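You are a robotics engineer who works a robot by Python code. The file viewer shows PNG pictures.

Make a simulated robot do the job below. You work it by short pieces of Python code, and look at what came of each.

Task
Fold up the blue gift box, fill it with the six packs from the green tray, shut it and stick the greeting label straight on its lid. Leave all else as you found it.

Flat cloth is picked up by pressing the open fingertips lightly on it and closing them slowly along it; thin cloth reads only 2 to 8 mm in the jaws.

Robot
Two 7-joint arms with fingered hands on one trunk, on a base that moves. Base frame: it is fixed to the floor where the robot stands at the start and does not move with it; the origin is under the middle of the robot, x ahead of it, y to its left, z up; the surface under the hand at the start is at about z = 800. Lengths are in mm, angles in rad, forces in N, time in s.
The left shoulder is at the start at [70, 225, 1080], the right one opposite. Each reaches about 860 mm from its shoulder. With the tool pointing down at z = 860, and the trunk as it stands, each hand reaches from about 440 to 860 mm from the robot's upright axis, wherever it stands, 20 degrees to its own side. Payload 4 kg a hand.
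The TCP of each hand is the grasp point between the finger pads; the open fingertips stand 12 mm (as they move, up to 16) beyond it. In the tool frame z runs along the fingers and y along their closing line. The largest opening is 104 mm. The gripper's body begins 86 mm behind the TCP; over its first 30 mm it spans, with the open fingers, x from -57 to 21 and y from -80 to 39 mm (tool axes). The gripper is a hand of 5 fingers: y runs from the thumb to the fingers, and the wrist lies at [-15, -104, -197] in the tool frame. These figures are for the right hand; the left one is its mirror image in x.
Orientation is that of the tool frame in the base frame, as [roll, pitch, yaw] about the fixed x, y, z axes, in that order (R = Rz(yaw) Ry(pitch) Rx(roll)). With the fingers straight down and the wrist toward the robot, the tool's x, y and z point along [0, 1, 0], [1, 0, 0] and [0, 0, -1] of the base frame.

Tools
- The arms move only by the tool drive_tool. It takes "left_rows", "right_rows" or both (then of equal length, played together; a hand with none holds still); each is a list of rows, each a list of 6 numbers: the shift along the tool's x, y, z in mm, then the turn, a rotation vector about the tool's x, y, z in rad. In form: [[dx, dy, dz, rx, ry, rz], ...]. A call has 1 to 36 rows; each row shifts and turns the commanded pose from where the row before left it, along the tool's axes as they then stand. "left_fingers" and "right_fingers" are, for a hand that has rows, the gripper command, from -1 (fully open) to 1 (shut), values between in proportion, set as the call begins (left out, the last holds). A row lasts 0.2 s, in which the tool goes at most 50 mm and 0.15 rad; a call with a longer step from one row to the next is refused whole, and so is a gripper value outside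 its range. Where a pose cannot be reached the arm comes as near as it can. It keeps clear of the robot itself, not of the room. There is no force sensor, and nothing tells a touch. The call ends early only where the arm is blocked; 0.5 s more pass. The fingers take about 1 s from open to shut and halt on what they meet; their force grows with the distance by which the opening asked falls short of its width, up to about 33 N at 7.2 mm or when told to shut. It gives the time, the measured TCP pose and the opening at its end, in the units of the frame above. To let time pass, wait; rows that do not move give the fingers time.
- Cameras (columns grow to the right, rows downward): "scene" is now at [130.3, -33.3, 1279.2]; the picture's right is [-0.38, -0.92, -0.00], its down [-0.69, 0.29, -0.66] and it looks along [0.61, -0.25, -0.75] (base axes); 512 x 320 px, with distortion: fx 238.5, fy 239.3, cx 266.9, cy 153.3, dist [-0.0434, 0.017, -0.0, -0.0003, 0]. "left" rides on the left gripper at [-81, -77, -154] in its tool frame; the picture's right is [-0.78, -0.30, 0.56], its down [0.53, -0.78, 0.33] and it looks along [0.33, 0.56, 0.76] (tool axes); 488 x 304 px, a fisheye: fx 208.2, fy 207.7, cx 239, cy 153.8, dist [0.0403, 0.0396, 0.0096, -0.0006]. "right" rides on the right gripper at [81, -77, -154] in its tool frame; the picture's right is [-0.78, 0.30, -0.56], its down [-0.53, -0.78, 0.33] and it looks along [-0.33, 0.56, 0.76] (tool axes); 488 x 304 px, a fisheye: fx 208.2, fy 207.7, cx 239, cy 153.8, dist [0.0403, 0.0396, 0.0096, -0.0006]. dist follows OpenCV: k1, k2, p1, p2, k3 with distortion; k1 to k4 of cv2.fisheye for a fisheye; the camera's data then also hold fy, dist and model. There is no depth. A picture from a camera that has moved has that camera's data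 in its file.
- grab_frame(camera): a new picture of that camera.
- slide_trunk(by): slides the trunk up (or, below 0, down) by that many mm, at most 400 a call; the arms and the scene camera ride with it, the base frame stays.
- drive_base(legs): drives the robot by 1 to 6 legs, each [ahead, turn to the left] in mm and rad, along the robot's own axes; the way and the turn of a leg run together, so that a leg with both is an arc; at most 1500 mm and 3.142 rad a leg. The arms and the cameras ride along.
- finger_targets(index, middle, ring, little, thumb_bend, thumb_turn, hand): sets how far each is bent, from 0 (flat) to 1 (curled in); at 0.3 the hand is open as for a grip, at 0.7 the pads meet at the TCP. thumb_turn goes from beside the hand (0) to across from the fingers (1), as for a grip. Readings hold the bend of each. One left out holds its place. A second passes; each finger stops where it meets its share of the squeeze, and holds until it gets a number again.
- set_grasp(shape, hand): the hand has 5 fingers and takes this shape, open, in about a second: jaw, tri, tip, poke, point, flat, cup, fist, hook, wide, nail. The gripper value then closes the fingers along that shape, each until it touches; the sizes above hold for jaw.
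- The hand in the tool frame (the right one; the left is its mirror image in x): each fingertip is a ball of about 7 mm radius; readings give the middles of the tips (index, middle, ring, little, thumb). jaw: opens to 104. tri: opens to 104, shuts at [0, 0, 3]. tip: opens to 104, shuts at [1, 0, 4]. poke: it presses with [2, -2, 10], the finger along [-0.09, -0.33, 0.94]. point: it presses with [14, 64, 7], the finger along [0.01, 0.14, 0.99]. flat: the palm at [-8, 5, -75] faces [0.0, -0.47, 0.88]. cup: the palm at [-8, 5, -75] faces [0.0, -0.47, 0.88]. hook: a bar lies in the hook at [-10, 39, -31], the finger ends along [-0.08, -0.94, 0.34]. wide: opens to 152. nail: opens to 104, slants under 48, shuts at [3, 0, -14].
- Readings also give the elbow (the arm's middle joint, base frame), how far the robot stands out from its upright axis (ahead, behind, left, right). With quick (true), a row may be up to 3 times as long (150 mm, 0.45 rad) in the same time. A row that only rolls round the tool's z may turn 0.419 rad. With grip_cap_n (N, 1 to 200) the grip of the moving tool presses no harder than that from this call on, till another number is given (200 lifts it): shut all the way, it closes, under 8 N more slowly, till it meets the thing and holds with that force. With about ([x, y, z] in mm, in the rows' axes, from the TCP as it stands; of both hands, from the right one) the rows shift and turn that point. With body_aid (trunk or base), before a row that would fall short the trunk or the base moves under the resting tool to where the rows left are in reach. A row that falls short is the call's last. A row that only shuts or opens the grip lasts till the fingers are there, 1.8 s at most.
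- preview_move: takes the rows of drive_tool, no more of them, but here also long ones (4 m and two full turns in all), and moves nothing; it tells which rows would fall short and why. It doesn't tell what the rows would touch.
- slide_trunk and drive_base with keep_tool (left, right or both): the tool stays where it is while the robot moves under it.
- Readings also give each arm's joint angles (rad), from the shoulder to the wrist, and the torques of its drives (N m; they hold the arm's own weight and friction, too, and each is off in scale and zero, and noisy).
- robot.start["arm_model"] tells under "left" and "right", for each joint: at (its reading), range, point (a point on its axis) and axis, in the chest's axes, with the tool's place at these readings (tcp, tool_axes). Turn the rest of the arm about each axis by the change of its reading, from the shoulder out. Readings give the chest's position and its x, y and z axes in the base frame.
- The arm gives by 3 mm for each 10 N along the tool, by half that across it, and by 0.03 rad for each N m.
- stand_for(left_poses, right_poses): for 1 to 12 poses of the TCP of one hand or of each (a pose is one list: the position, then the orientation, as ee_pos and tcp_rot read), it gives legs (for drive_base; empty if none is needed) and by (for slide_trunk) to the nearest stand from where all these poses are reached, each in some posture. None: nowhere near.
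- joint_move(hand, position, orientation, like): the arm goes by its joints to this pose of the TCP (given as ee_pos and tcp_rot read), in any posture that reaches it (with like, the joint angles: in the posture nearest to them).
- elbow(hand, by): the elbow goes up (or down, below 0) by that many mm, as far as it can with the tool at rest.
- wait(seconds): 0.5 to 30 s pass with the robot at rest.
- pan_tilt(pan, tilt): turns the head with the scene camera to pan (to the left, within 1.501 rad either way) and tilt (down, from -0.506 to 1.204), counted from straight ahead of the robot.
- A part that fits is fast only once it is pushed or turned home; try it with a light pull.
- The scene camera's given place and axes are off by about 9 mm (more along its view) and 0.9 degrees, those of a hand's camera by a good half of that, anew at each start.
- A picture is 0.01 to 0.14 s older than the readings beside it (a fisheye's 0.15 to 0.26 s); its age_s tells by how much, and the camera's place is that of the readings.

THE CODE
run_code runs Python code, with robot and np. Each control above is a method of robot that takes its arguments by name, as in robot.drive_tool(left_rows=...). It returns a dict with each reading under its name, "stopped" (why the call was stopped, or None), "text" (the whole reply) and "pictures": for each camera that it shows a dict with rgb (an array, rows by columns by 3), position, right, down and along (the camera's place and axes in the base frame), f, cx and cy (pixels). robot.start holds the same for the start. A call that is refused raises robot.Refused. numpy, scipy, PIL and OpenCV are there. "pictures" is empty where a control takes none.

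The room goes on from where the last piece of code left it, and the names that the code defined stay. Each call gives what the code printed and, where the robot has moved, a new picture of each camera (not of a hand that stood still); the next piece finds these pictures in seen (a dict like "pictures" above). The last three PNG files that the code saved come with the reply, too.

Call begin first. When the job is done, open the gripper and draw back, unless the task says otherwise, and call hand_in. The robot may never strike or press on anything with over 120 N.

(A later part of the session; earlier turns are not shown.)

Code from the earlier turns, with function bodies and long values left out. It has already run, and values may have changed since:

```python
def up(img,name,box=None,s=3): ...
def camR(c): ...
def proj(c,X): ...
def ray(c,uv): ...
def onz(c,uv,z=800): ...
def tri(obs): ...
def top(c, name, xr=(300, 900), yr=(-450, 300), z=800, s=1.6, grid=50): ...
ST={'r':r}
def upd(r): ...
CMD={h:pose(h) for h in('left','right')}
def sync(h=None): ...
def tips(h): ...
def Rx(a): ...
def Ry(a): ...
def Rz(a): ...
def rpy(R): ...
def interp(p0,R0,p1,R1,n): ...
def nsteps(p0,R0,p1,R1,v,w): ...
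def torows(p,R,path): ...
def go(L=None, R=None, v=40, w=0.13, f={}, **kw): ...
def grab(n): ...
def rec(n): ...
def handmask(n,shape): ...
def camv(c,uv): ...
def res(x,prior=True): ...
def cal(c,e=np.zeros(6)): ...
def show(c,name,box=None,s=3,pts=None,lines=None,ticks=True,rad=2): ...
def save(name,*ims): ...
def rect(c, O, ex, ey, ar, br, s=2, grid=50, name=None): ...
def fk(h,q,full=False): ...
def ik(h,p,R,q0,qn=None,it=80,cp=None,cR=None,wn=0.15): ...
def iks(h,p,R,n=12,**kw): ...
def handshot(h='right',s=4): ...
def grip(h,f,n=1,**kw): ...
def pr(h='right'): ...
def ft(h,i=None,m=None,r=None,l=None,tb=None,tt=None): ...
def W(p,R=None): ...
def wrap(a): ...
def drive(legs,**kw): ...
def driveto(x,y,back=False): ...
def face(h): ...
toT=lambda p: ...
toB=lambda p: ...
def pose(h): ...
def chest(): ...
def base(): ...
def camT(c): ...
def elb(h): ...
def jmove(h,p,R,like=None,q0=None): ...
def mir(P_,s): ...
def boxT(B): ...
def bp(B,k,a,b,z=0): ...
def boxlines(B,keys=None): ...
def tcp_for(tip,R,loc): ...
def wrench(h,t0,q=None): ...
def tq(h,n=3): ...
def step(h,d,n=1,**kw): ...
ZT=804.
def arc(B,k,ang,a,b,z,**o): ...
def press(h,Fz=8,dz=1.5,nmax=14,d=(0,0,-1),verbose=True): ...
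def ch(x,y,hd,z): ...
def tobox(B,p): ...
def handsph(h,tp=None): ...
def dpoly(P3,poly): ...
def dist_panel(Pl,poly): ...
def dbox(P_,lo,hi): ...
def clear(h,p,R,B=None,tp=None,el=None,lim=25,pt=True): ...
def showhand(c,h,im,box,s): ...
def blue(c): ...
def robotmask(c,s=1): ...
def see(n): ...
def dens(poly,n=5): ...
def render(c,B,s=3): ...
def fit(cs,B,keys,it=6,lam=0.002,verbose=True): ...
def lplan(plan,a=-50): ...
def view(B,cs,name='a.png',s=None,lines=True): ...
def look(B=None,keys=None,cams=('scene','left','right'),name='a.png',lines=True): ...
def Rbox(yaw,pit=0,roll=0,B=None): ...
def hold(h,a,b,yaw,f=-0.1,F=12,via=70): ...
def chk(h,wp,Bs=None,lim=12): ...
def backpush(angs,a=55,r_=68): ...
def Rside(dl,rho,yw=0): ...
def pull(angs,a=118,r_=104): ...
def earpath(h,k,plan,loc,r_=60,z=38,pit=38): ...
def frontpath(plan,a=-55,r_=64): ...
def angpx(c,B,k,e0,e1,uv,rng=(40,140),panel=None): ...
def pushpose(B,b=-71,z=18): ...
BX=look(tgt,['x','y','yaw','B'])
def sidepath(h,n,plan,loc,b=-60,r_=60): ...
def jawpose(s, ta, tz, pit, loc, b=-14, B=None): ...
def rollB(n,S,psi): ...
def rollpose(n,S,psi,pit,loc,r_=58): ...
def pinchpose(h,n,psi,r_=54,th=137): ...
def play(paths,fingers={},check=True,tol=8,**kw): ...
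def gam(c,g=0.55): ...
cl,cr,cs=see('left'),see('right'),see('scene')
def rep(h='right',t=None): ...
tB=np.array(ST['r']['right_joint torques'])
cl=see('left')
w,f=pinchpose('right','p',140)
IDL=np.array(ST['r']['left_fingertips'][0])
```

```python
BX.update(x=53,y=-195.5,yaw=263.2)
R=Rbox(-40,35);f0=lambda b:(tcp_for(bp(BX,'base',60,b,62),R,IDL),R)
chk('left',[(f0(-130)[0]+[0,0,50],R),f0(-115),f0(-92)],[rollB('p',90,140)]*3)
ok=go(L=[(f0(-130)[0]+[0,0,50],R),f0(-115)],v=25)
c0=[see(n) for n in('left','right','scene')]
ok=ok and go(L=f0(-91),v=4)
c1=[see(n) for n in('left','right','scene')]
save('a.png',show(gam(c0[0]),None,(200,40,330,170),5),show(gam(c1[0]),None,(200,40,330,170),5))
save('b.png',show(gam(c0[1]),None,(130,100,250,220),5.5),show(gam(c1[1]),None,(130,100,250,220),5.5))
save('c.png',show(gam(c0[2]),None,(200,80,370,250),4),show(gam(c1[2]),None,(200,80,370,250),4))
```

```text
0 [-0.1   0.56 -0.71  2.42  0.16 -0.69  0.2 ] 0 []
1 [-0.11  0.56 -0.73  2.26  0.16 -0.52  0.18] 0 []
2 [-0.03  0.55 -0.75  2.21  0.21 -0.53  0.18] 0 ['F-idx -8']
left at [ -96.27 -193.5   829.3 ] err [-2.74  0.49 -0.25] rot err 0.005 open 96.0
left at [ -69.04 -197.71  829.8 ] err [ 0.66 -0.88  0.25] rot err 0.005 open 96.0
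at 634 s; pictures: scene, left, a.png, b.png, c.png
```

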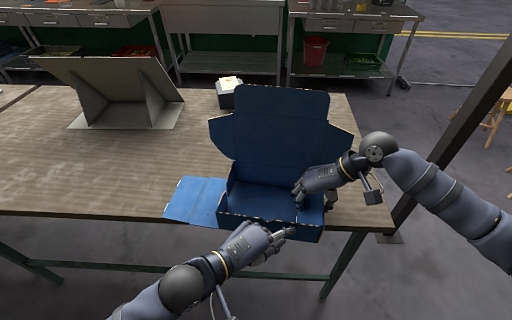

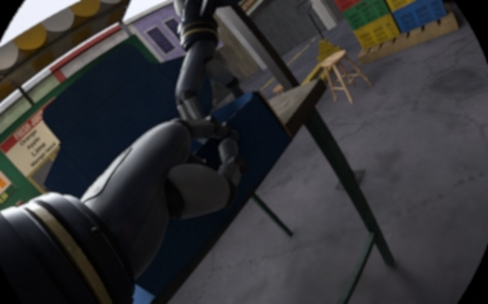

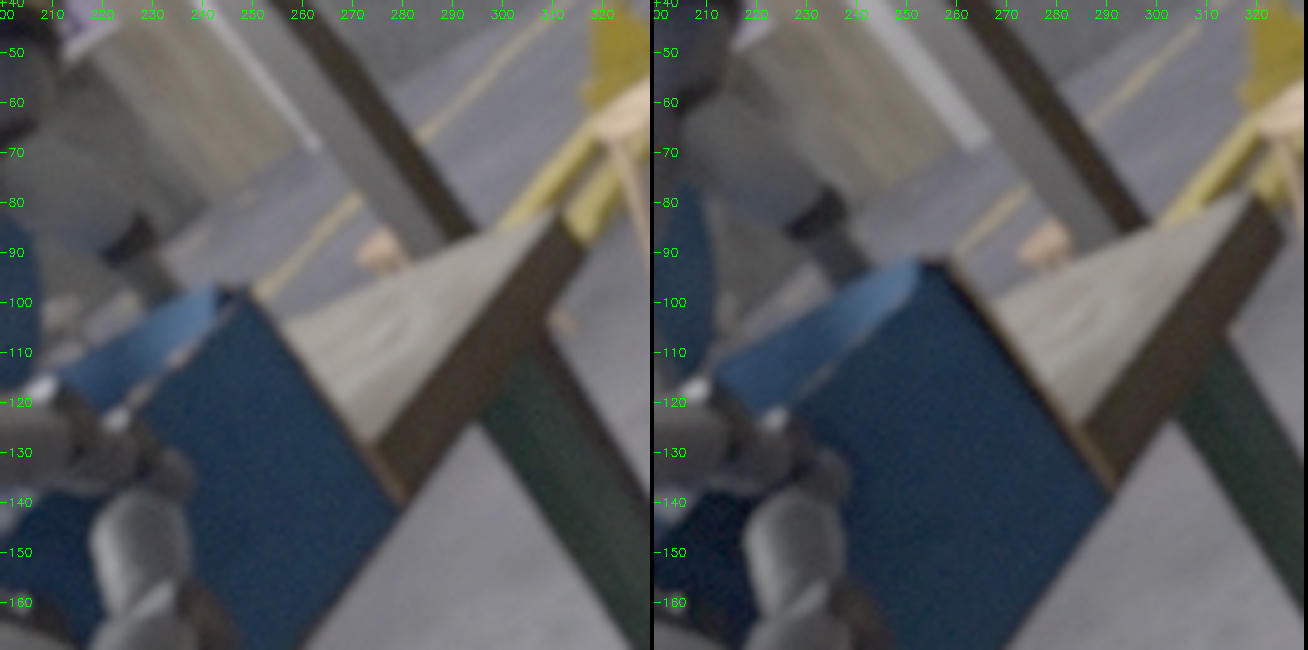

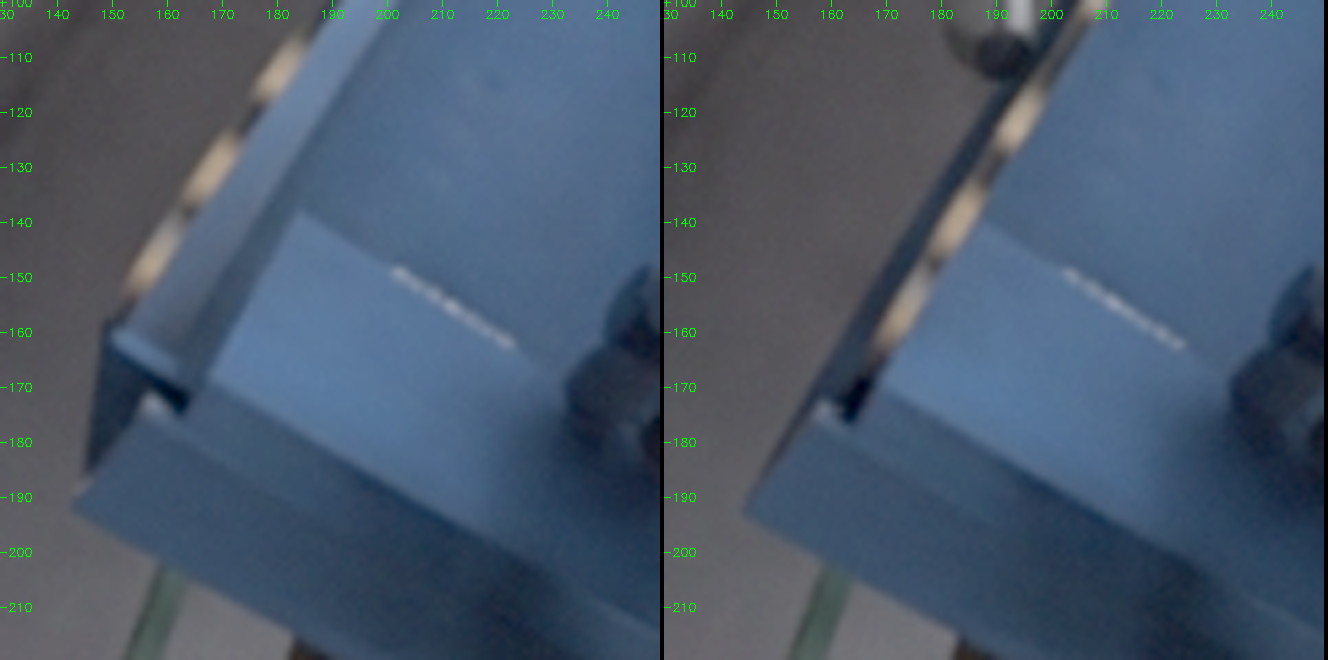

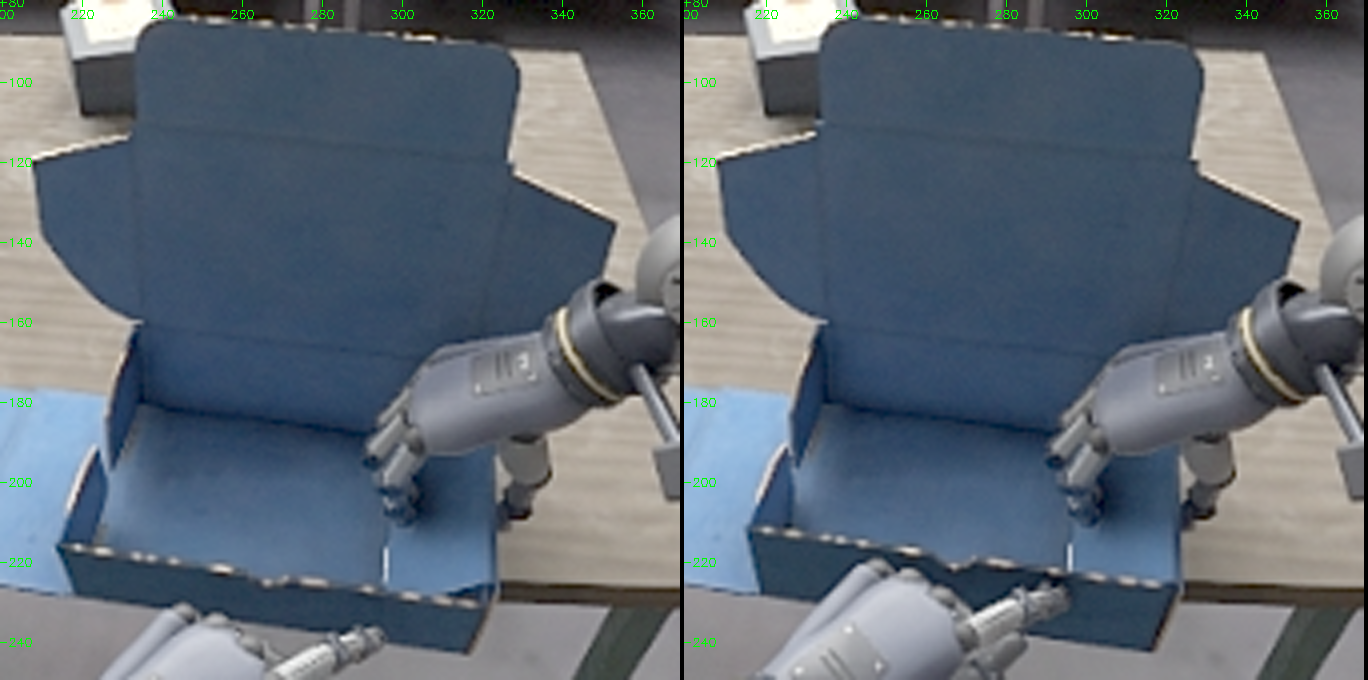

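```python
import inspect
print(BX)
print(pose('left'), pose('right'))
```

```text
{'x': 53, 'y': -195.5, 'yaw': 263.2, 'B': 82.5, 'L': 0, 'Bep': 88, 'Bem': 90, 'F': 83, 'Fem': 90, 'Fep': 90, 'Sp': 58.6}
(array([ -69.04, -197.71,  829.8 ]), array([[ 0.73,  0.56,  0.39],
       [ 0.68, -0.6 , -0.42],
       [ 0.  ,  0.57, -0.82]])) (array([  25.69, -299.96,  853.5 ]), array([[-0.99,  0.13, -0.02],
       [ 0.13,  0.99, -0.02],
       [ 0.02, -0.02, -1.  ]]))
at 634 s; pictures: none, as the robot has not moved
```

```python
cs=[see(n) for n in ('scene','left','right')]
for c,n in zip(cs,('s','l','r')): show(c,n+'.png',s=3)
rep('right');rep('left');print(ST['r']['text'])
```

```text
right cmd [  24.53 -300.36  853.8 ] err [ 1.16  0.4  -0.3 ] open 44.6 [array([ 78.2, -20.5,  44.9]), array([78.7, -2.3, 44.5]), array([137.5, -14.6,  46.3])] 
left cmd [ -69.7  -196.83  829.55] err [ 0.66 -0.88  0.25] open 96.0 [array([ 60.6, -91.7,  61.4]), array([ -15.6, -144.2,   69.5]), array([  36.2, -124.3,   65.6])] 
t: 634.1
left_ee_pos: [1120.3, -143.2, 829.8]
left_tcp_rot: [2.533, 0.0, -2.697]
left_opening: 96.0
left_shape: point
left_bend: [0.29, 1.0, 1.0, 1.0, 0.99, 0.87]
left_fingertips: [[-14.7, 62.0, -0.2], [9.6, -6.7, -57.9], [25.6, -10.1, -63.5], [36.5, -10.6, -66.7], [-17.1, 31.0, -26.9]]
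left_joint angles: [-0.012, 0.555, -0.756, 2.204, 0.209, -0.531, 0.19]
left_joint torques: [5.89, 3.51, 2.48, 7.49, -0.16, 1.18, 0.22]
left_elbow: [1303.5, -612.8, 886.4]
right_ee_pos: [1060.7, -17.2, 853.5]
right_tcp_rot: [-3.123, -0.019, -0.439]
right_opening: 44.6
right_shape: jaw
right_bend: [0.53, 0.53, 0.53, 0.53, 0.53, 1.0]
right_fingertips: [[6.1, 28.8, 4.2], [-12.1, 28.5, 4.2], [-26.5, 30.0, 0.5], [-43.4, 31.7, -12.5], [-0.7, -30.5, 3.8]]
right_joint angles: [0.826, 0.702, -0.922, 1.752, 1.424, -1.257, -0.635]
right_joint torques: [17.05, 2.51, 7.6, 2.84, 0.28, 0.39, 0.12]
right_elbow: [1362.7, 217.1, 1004.7]
left joints allow a turn about the tool's z of: [3.142, -0.698]
trunk travel left (down, up): [-670.0, 270.0]
robot x, y, heading: [1498.3, -269.5, 2.843]
stands out: [556.0, 270.0, 465.0, 506.0]
chest position: [1495.5, -269.6, 1174.7]
chest axes: [[-0.9554, 0.2952, 0.0], [-0.2952, -0.9554, 0.0001], [0.0, 0.0001, 1.0]]
head pan, tilt: [0.0, 0.75]
at 634 s; pictures: s.png, l.png, r.png
```

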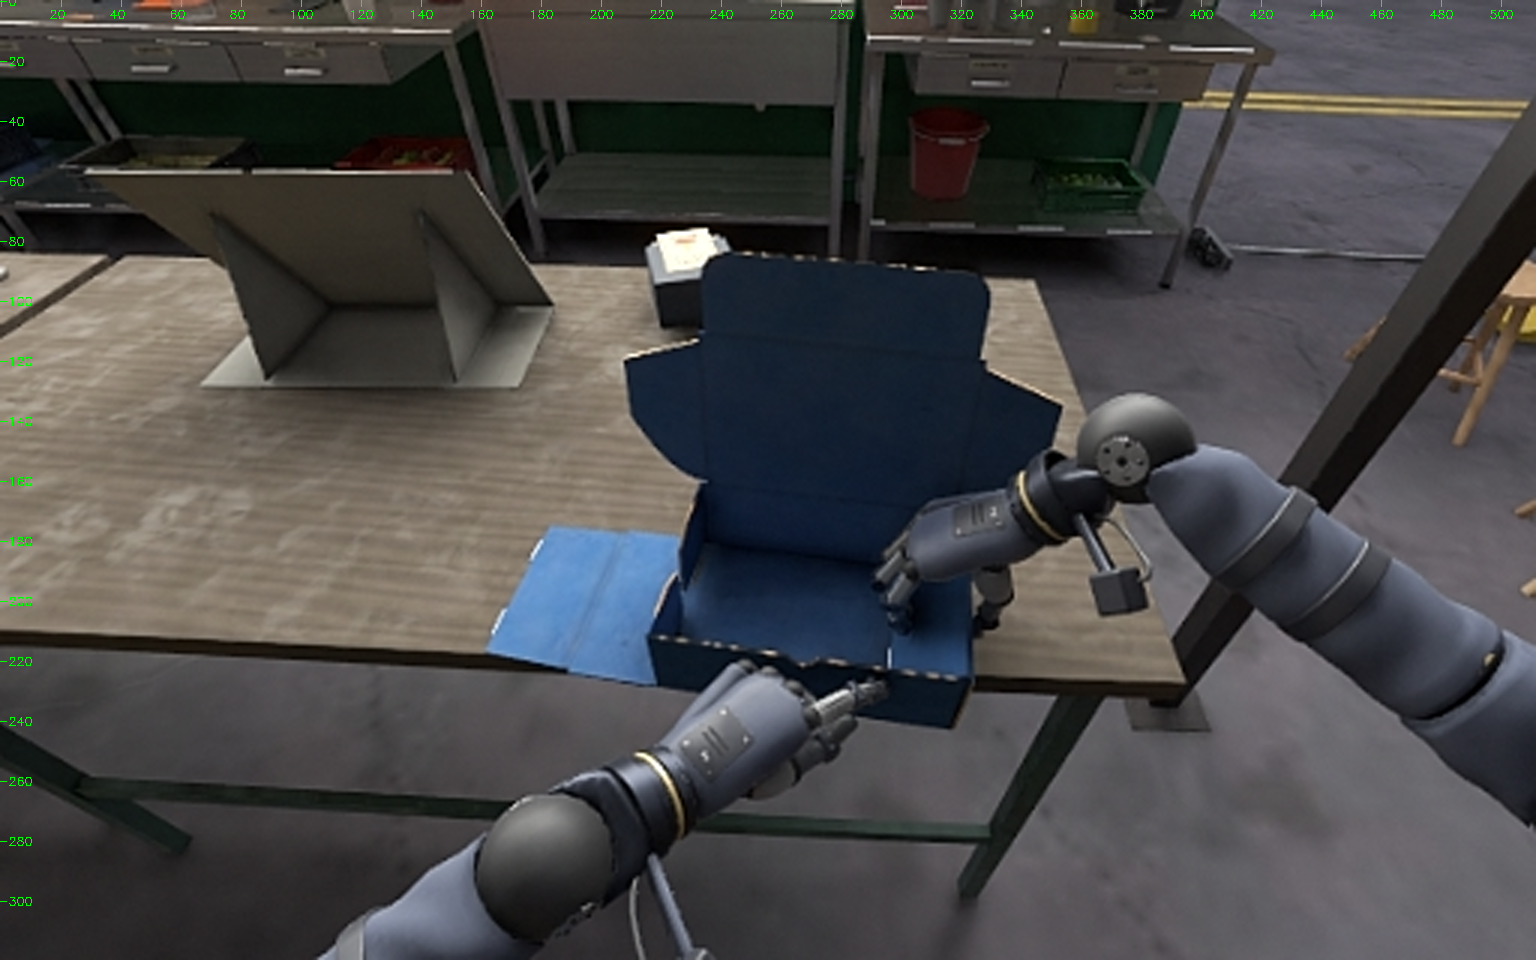

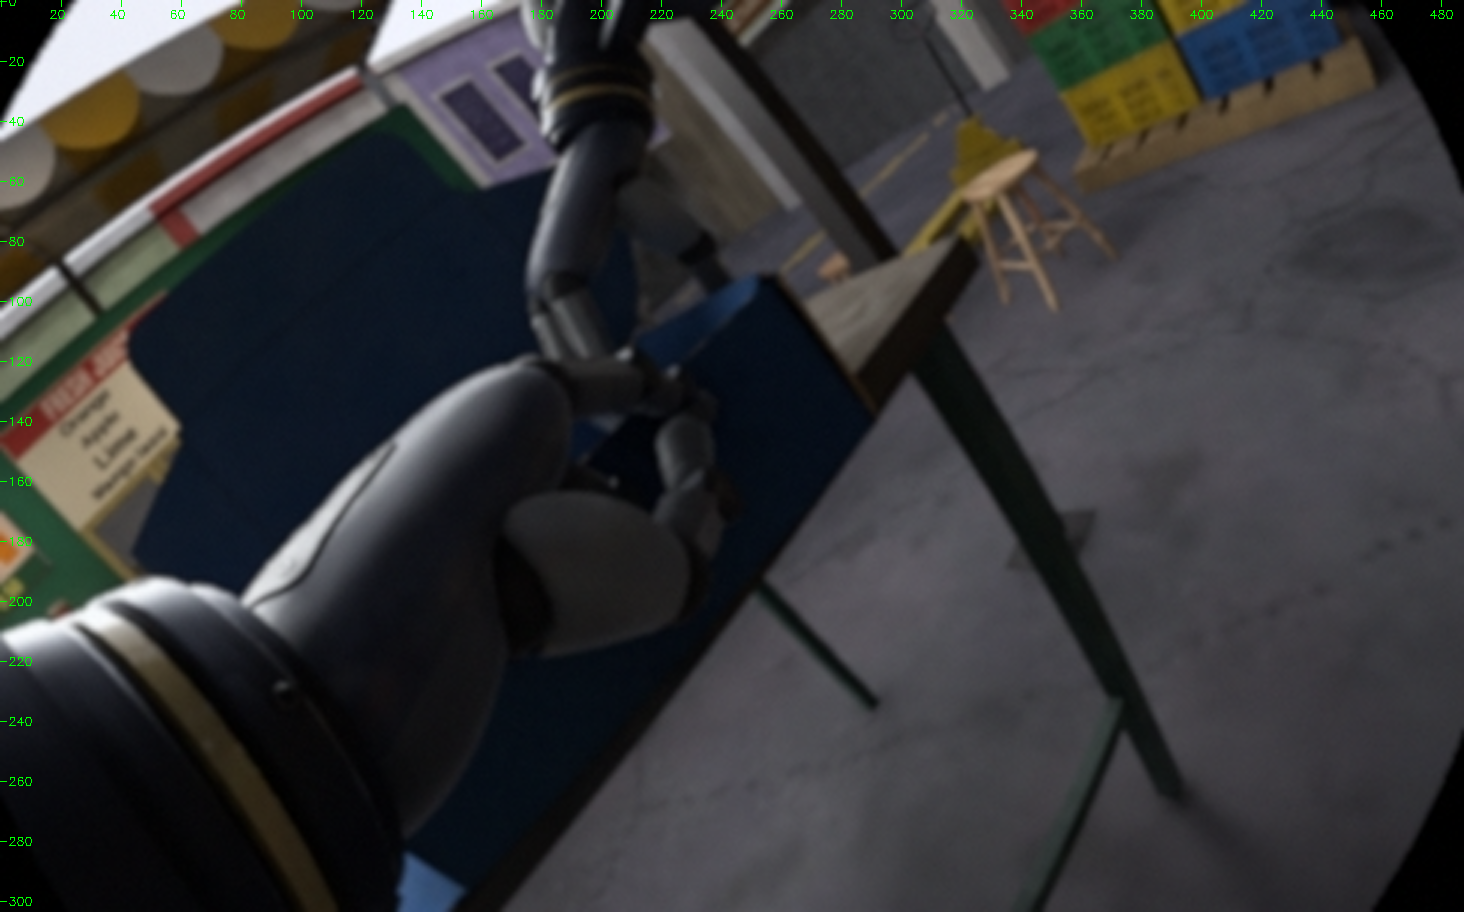

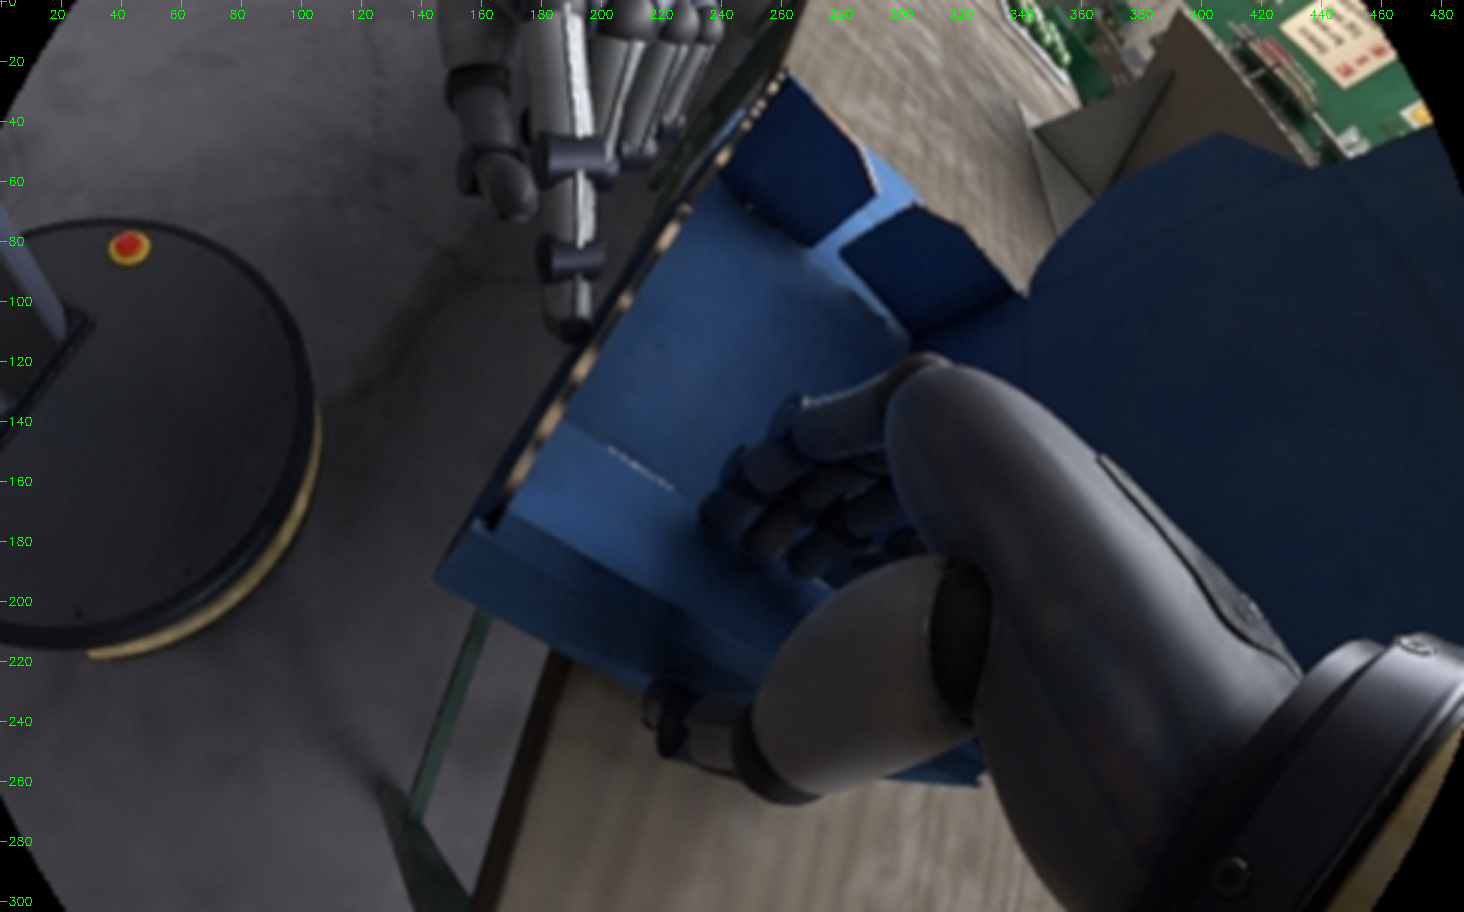

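```python
t=tq('right',2);ST['t0right']=t
for psi in (146,152,158,164,170,175,180):
    (p,R),f=pinchpose('right','p',psi)
    ok=go(R=[(p,R)],f={'right':f},v=10,grip_cap_n=15,tol=6)
    print(psi,'f',round(f,2),'want open',round(52*(1-f),1));rep('right',t)
    if not ok: break
```

```text
right at [  26.39 -301.52  847.8 ] err [ 0.19  0.49 -1.36] rot err 0.028 open 32.2
146 f 0.22 want open 40.6
right cmd [  26.2  -302.01  849.16] err [ 0.19  0.49 -1.36] open 32.2 [array([ 85.8, -19.9,  39.8]), array([86.3, -2.8, 39.1]), array([131.7, -14.1,  41.3])] [-0.73 -0.75 -0.58]
right at [  26.36 -303.42  844.3 ] err [ 0.41  0.67 -0.65] rot err 0.028 open 33.6
152 f 0.3 want open 36.4
right cmd [  25.95 -304.09  844.95] err [ 0.41  0.67 -0.65] open 33.6 [array([ 85.6, -19.2,  36.2]), array([85.5, -3. , 35.7]), array([134. , -13.7,  38.2])] [ 0.13 -0.25 -1.8 ]
right at [  24.25 -304.71  841.7 ] err [-1.43  1.66  0.5 ] rot err 0.028 open 32.6
158 f 0.39 want open 31.9
right cmd [  25.68 -306.37  841.2 ] err [-1.43  1.66  0.5 ] open 32.6 [array([ 89. , -21.4,  33.8]), array([88.4, -4.7, 33.3]), array([135.6, -16.3,  35.9])] [-0.39 -0.41 -2.14]
right at [  22.62 -309.52  838.2 ] err [-2.77 -0.7   0.24] rot err 0.031 open 26.3
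164 f 0.48 want open 26.9
right cmd [  25.39 -308.82  837.96] err [-2.77 -0.7   0.24] open 26.3 [array([ 98.1, -22.7,  30.7]), array([96.7, -5.3, 30.9]), array([129.8, -17.2,  32.8])] [ 0.61  0.63 -0.06]
right at [  22.92 -310.79  837.  ] err [-2.16  0.62  1.75] rot err 0.027 open 22.0
170 f 0.58 want open 21.7
right cmd [  25.08 -311.41  835.25] err [-2.16  0.62  1.75] open 22.0 [array([101.4, -22.5,  29.6]), array([100.5,  -4.7,  29.5]), array([129.8, -16.2,  31.8])] [-0.33 -1.62 -1.83]
right at [  23.11 -314.4   836.4 ] err [-1.7  -0.74  2.97] rot err 0.027 open 19.0
175 f 0.67 want open 17.2
right cmd [  24.81 -313.66  833.43] err [-1.7  -0.74  2.97] open 19.0 [array([106.4, -20.3,  29. ]), array([107. ,  -4.3,  28.6]), array([132.9, -15.6,  31. ])] [-0.92 -0.63 -3.07]
right at [  22.36 -316.    834.9 ] err [-2.18 -0.03  2.9 ] rot err 0.027 open 16.8
180 f 0.76 want open 12.5
right cmd [  24.53 -315.98  832.  ] err [-2.18 -0.03  2.9 ] open 16.8 [array([110.2, -22. ,  27.3]), array([111. ,  -5.4,  28.7]), array([131.2, -15.4,  30. ])] [ 0.16  0.58 -5.16]
at 641 s; pictures: scene, right, left
```

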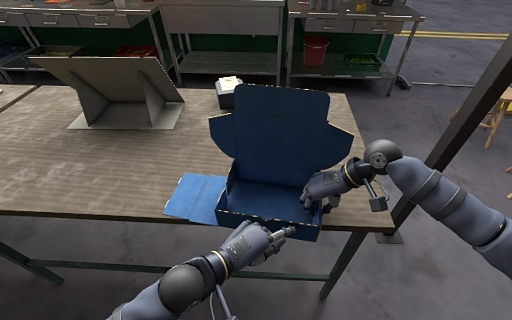

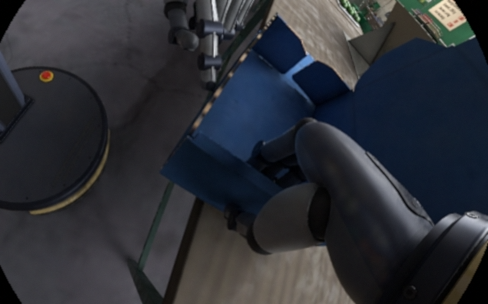

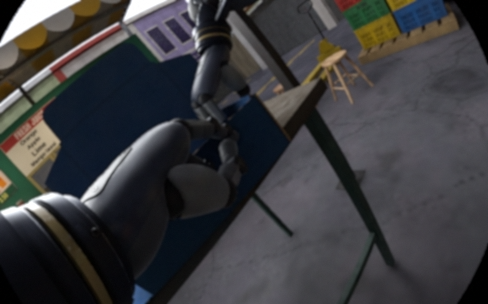

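```python
grip('right',1,3,grip_cap_n=22);rep('right',t)
grip('right',1,3,grip_cap_n=32);rep('right',t)
c=see('right');show(gam(c) if isinstance(gam(c),dict) else c,'r.png',(130,0,370,270),s=5)
c=see('scene');show(gam(c) if isinstance(gam(c),dict) else c,'s.png',(200,130,360,260),s=7)
```

```text
right cmd [  24.53 -315.98  832.  ] err [-2.03 -0.5   2.7 ] open 12.9 [array([113.1, -21.8,  27.7]), array([111.8,  -5.4,  27.8]), array([131.3, -16.1,  29.5])] [-0.07  1.25 -4.72]
right cmd [  24.53 -315.98  832.  ] err [-3.91  0.48  3.4 ] open 10.3 [array([112.7, -22.4,  28. ]), array([112.1,  -7.1,  29.8]), array([130.5, -18.1,  30.2])] [ 1.28  1.13 -5.08]
at 642 s; pictures: scene, right, r.png, s.png
```

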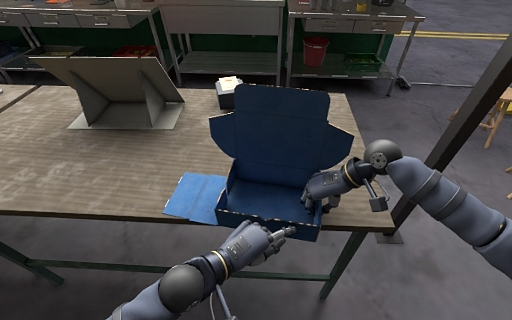

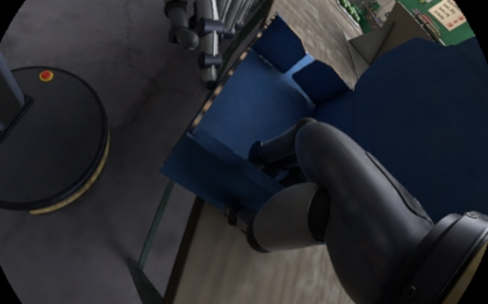

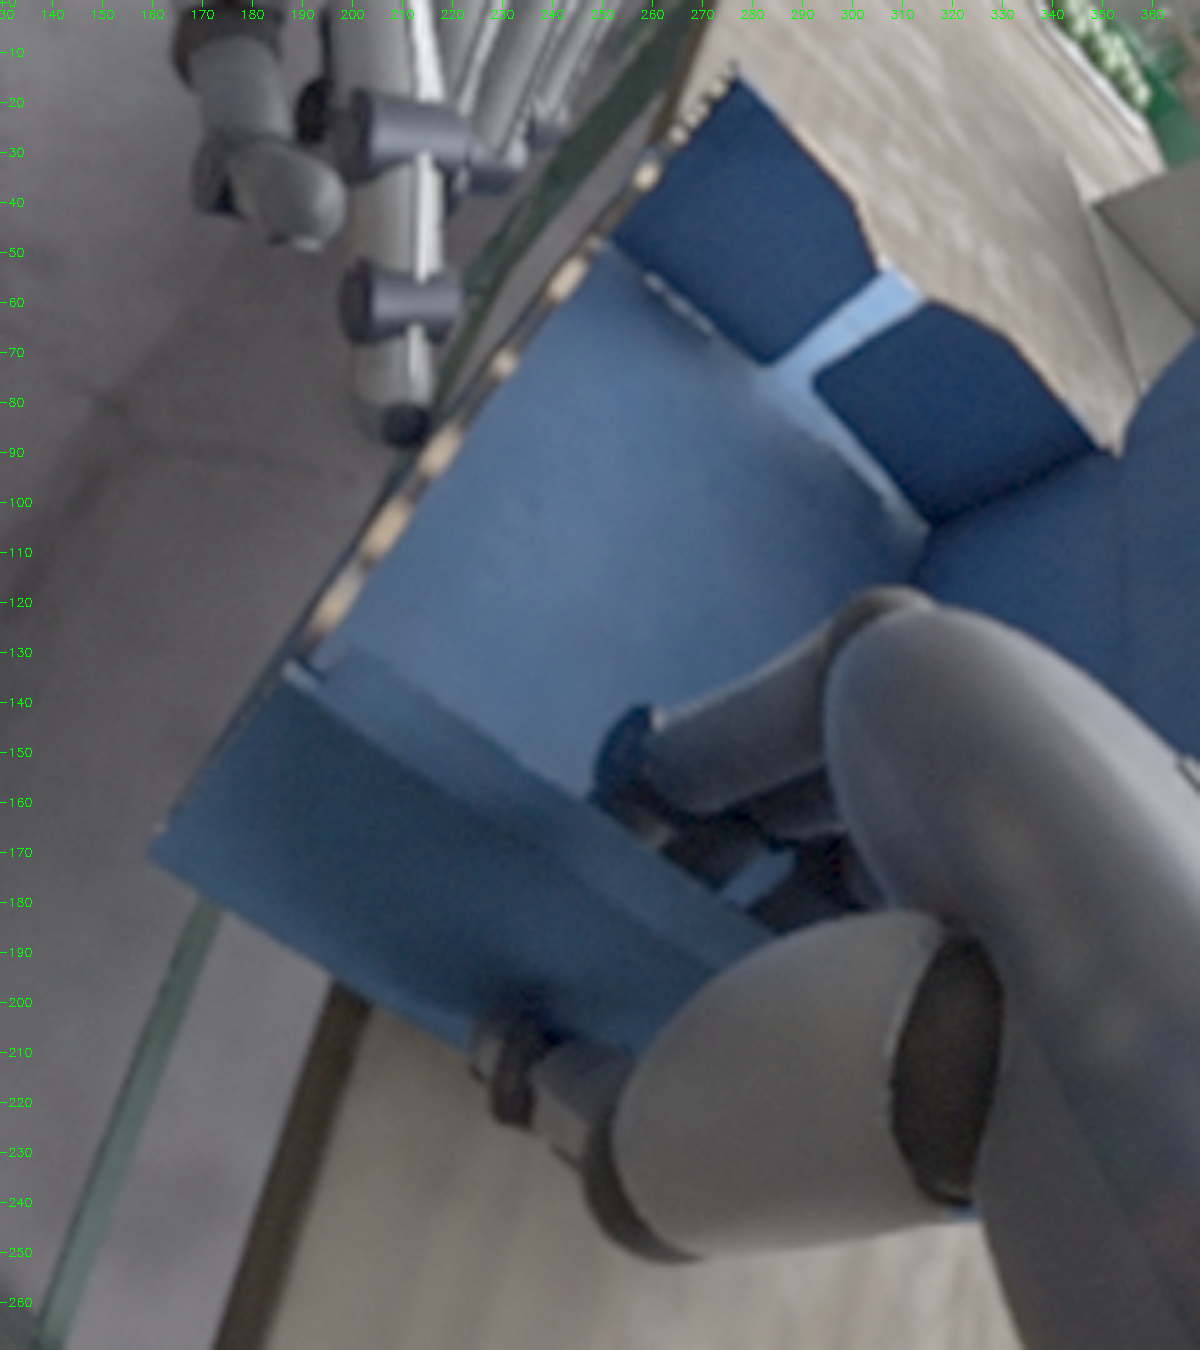

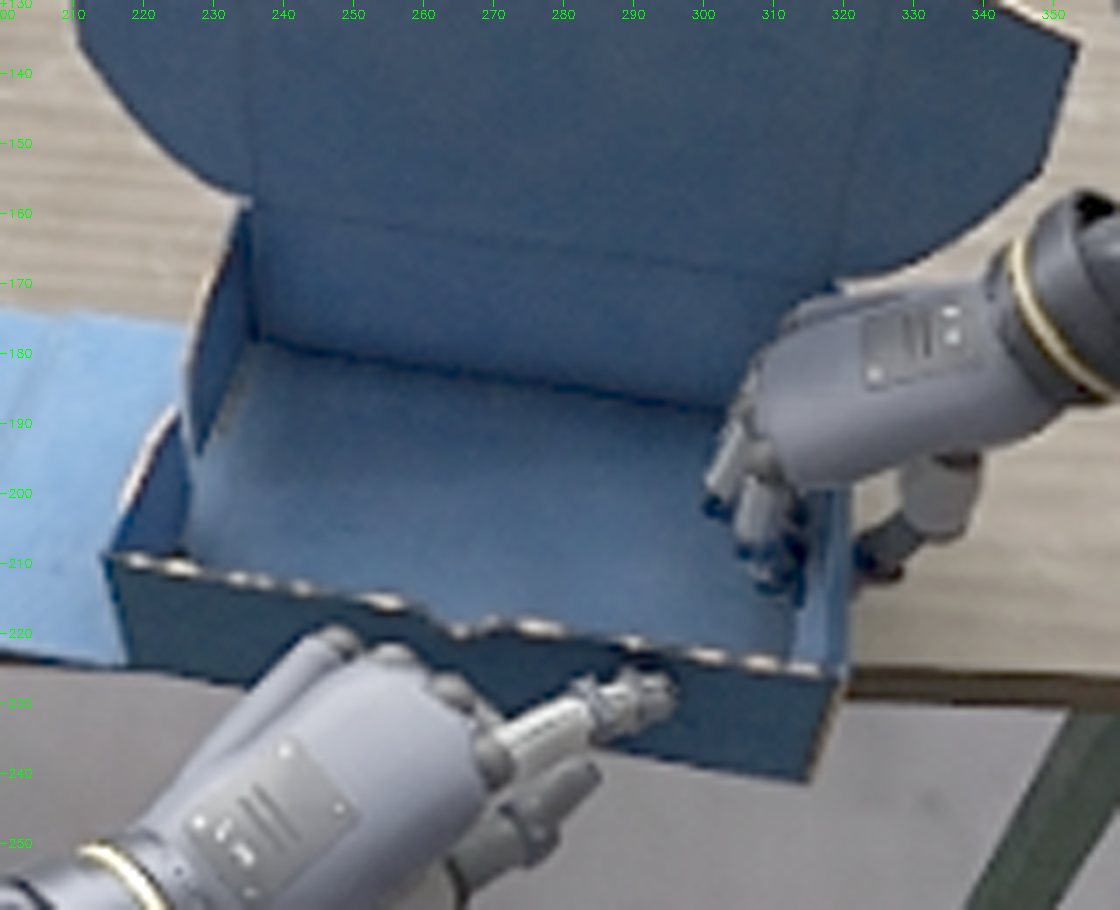

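```python
grip('right',0.65,3,grip_cap_n=15);rep('right',t)
c1=see('right')
grip('right',0.2,4);rep('right',t)
c=see('right');a=show(gam(c1),None,(150,80,330,250),s=4);b=show(gam(c),None,(150,80,330,250),s=4);save('r.png',a,b)
c=see('scene');show(gam(c),'s.png',(260,150,360,250),s=8)
```

```text
right cmd [  24.53 -315.98  832.  ] err [-1.79  2.09  0.5 ] open 19.5 [array([105.6, -20.1,  25.4]), array([106.7,  -5.2,  25.5]), array([133.1, -16.1,  28.5])] [-0.14 -0.82 -0.46]
right cmd [  24.53 -315.98  832.  ] err [-1.76  1.99  0.5 ] open 42.7 [array([ 93.5, -22.4,  23.6]), array([93.2, -4.8, 23.9]), array([149.9, -16.2,  26.4])] [-0.12 -0.77  0.  ]
at 645 s; pictures: scene, right, r.png, s.png
```

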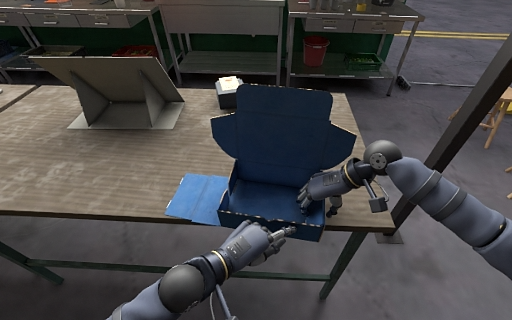

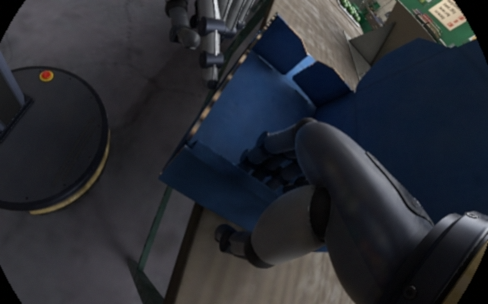

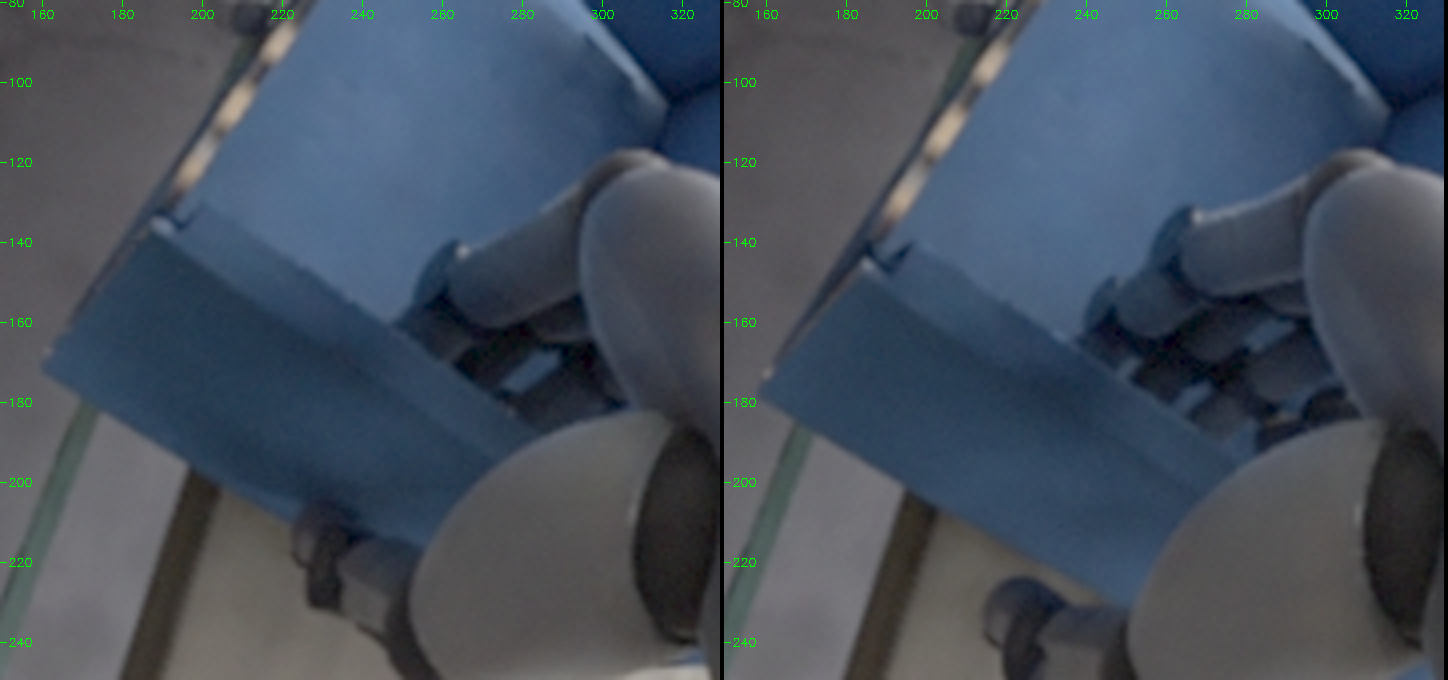

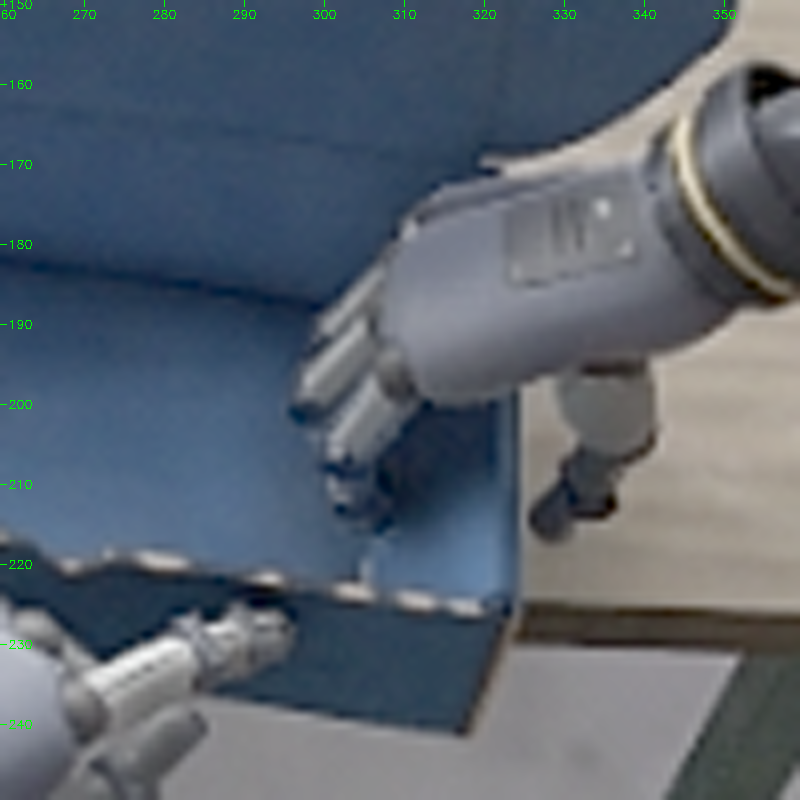

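```python
grip('right',0.55,3,grip_cap_n=12);grip('right',1,4,grip_cap_n=22);rep('right',t)
p,R=CMD['left'];go(L=[(p+[-45,10,10],R)],v=20)
B=look(BX,None,name='a.png')
```

```text
right cmd [  24.53 -315.98  832.  ] err [-1.83  1.87  0.1 ] open 12.1 [array([108.3, -22.1,  24.7]), array([107.7,  -6.1,  24.4]), array([127. , -16.8,  27.6])] [ 0.11 -0.57  1.37]
left at [-113.64 -188.29  836.5 ] err [ 1.06 -1.45 -3.05] rot err 0.003 open 0.0
at 650 s; pictures: scene, right, left, a.png
```

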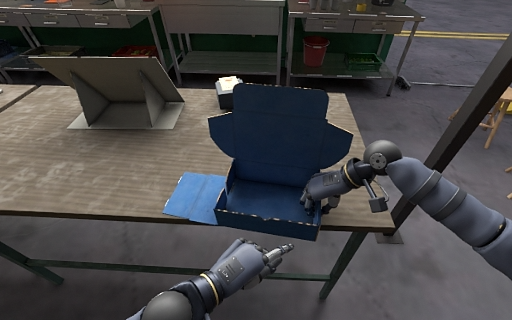

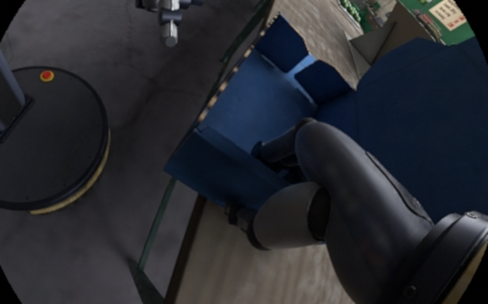

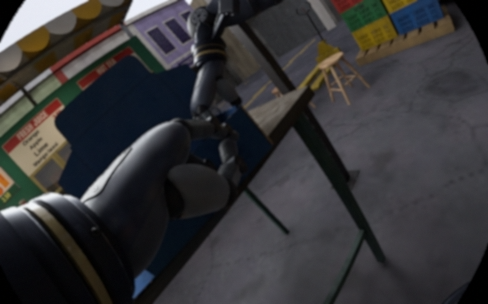

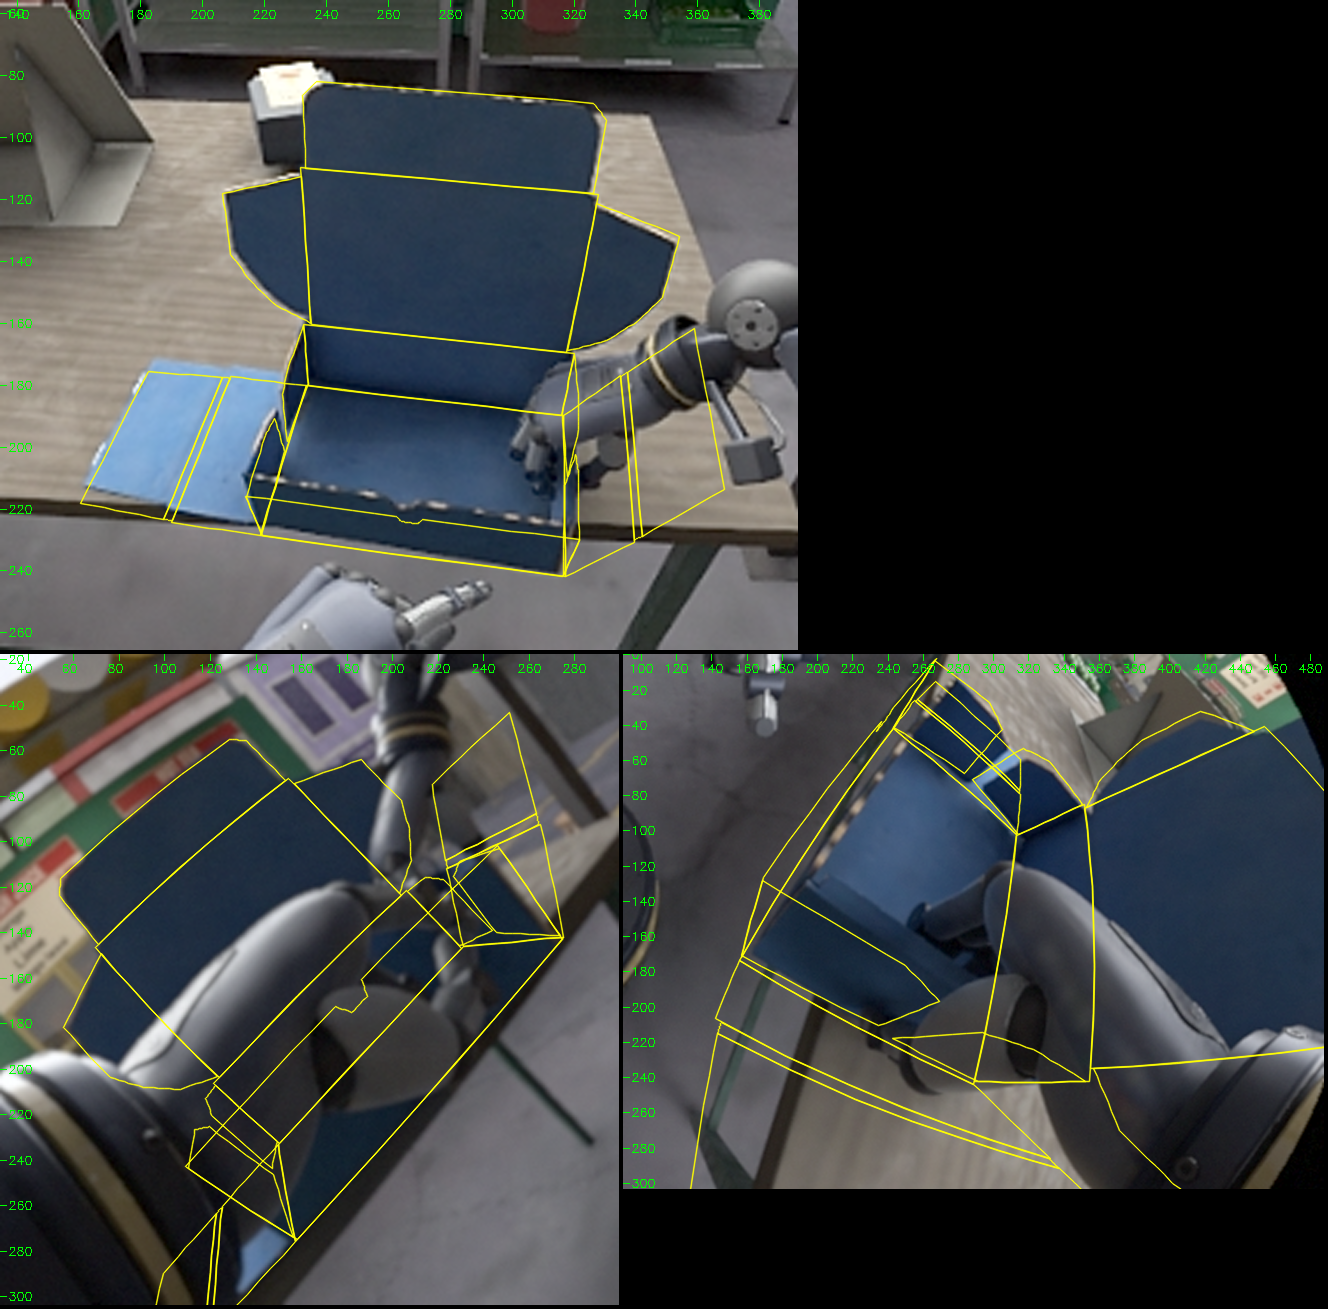

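```python
BX.update({'F':90,'Sp':90,'Rp':90,'Ip':90,'B':85})
B=fit(ST['cs'],BX,['x','y','yaw','B']);BX.update(B)
def rotabout(pR,c,deg,d=(0,0,0)):
    p,R=pR;c=np.array([c[0],c[1],0.]);return (Rz(deg)@(p-c)+c+np.array(d,float),Rz(deg)@R)
dy=277.3-BX['yaw'];dx=54-BX['x'];print(dy,dx)
c0=(BX['x'],BX['y'])
wp=[rotabout(CMD['right'],c0,dy*k/4,(dx*k/4,0,0.5)) for k in range(1,5)]
print(chk('right',wp,[BX]*4))
ok=go(R=wp,v=8,w=0.04);rep('right',t)
BX.update({'x':BX['x']+dx,'yaw':BX['yaw']+dy})
B=look(BX,['x','y','yaw','B'])
```

```text
fit {'x': 63.5, 'y': -192.6, 'yaw': 261.4, 'B': 84.9} sens [ 7.9  6.  17.6 12.5]
15.900000000000034 -9.5
0 [ 0.8   0.72 -0.92  1.68  1.49 -1.24 -0.83] 0 ['Fep-thumb -0', 'Bep-lit 6', 'Sp-thumb -2', 'Rp-lit 3', 'Ip-idx -8']
1 [ 0.83  0.7  -0.94  1.62  1.54 -1.27 -0.93] 0 ['Fep-idx -1', 'Bep-mid 5', 'Sp-thumb -1', 'Rp-lit 4', 'Ip-mid -8']
2 [ 0.87  0.68 -0.96  1.56  1.58 -1.3  -1.02] 0 ['Fep-idx -2', 'Bep-thumb 0', 'Sp-thumb -1', 'Rp-idx 3', 'Ip-idx -8']
3 [ 0.9   0.66 -0.99  1.49  1.62 -1.34 -1.11] 0 ['Fep-idx -2', 'Bep-thumb -2', 'Sp-thumb -2', 'Rp-idx 3', 'Ip-idx -8']
None
right at [  50.31 -320.19  831.2 ] err [-0.01  1.74 -1.3 ] rot err 0.030 open 9.8
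right cmd [  50.33 -321.93  832.5 ] err [-0.01  1.74 -1.3 ] open 9.8 [array([117.3,  -4.4,  23.2]), array([112.8,  12.7,  24.9]), array([133.7,   7. ,  26.7])] [-0.77 -0.53  3.55]
fit {'x': 64.8, 'y': -193.1, 'yaw': 271.6, 'B': 84.3} sens [10.5  6.3 19.4 12.6]
at 652 s; pictures: scene, right, a.png
```

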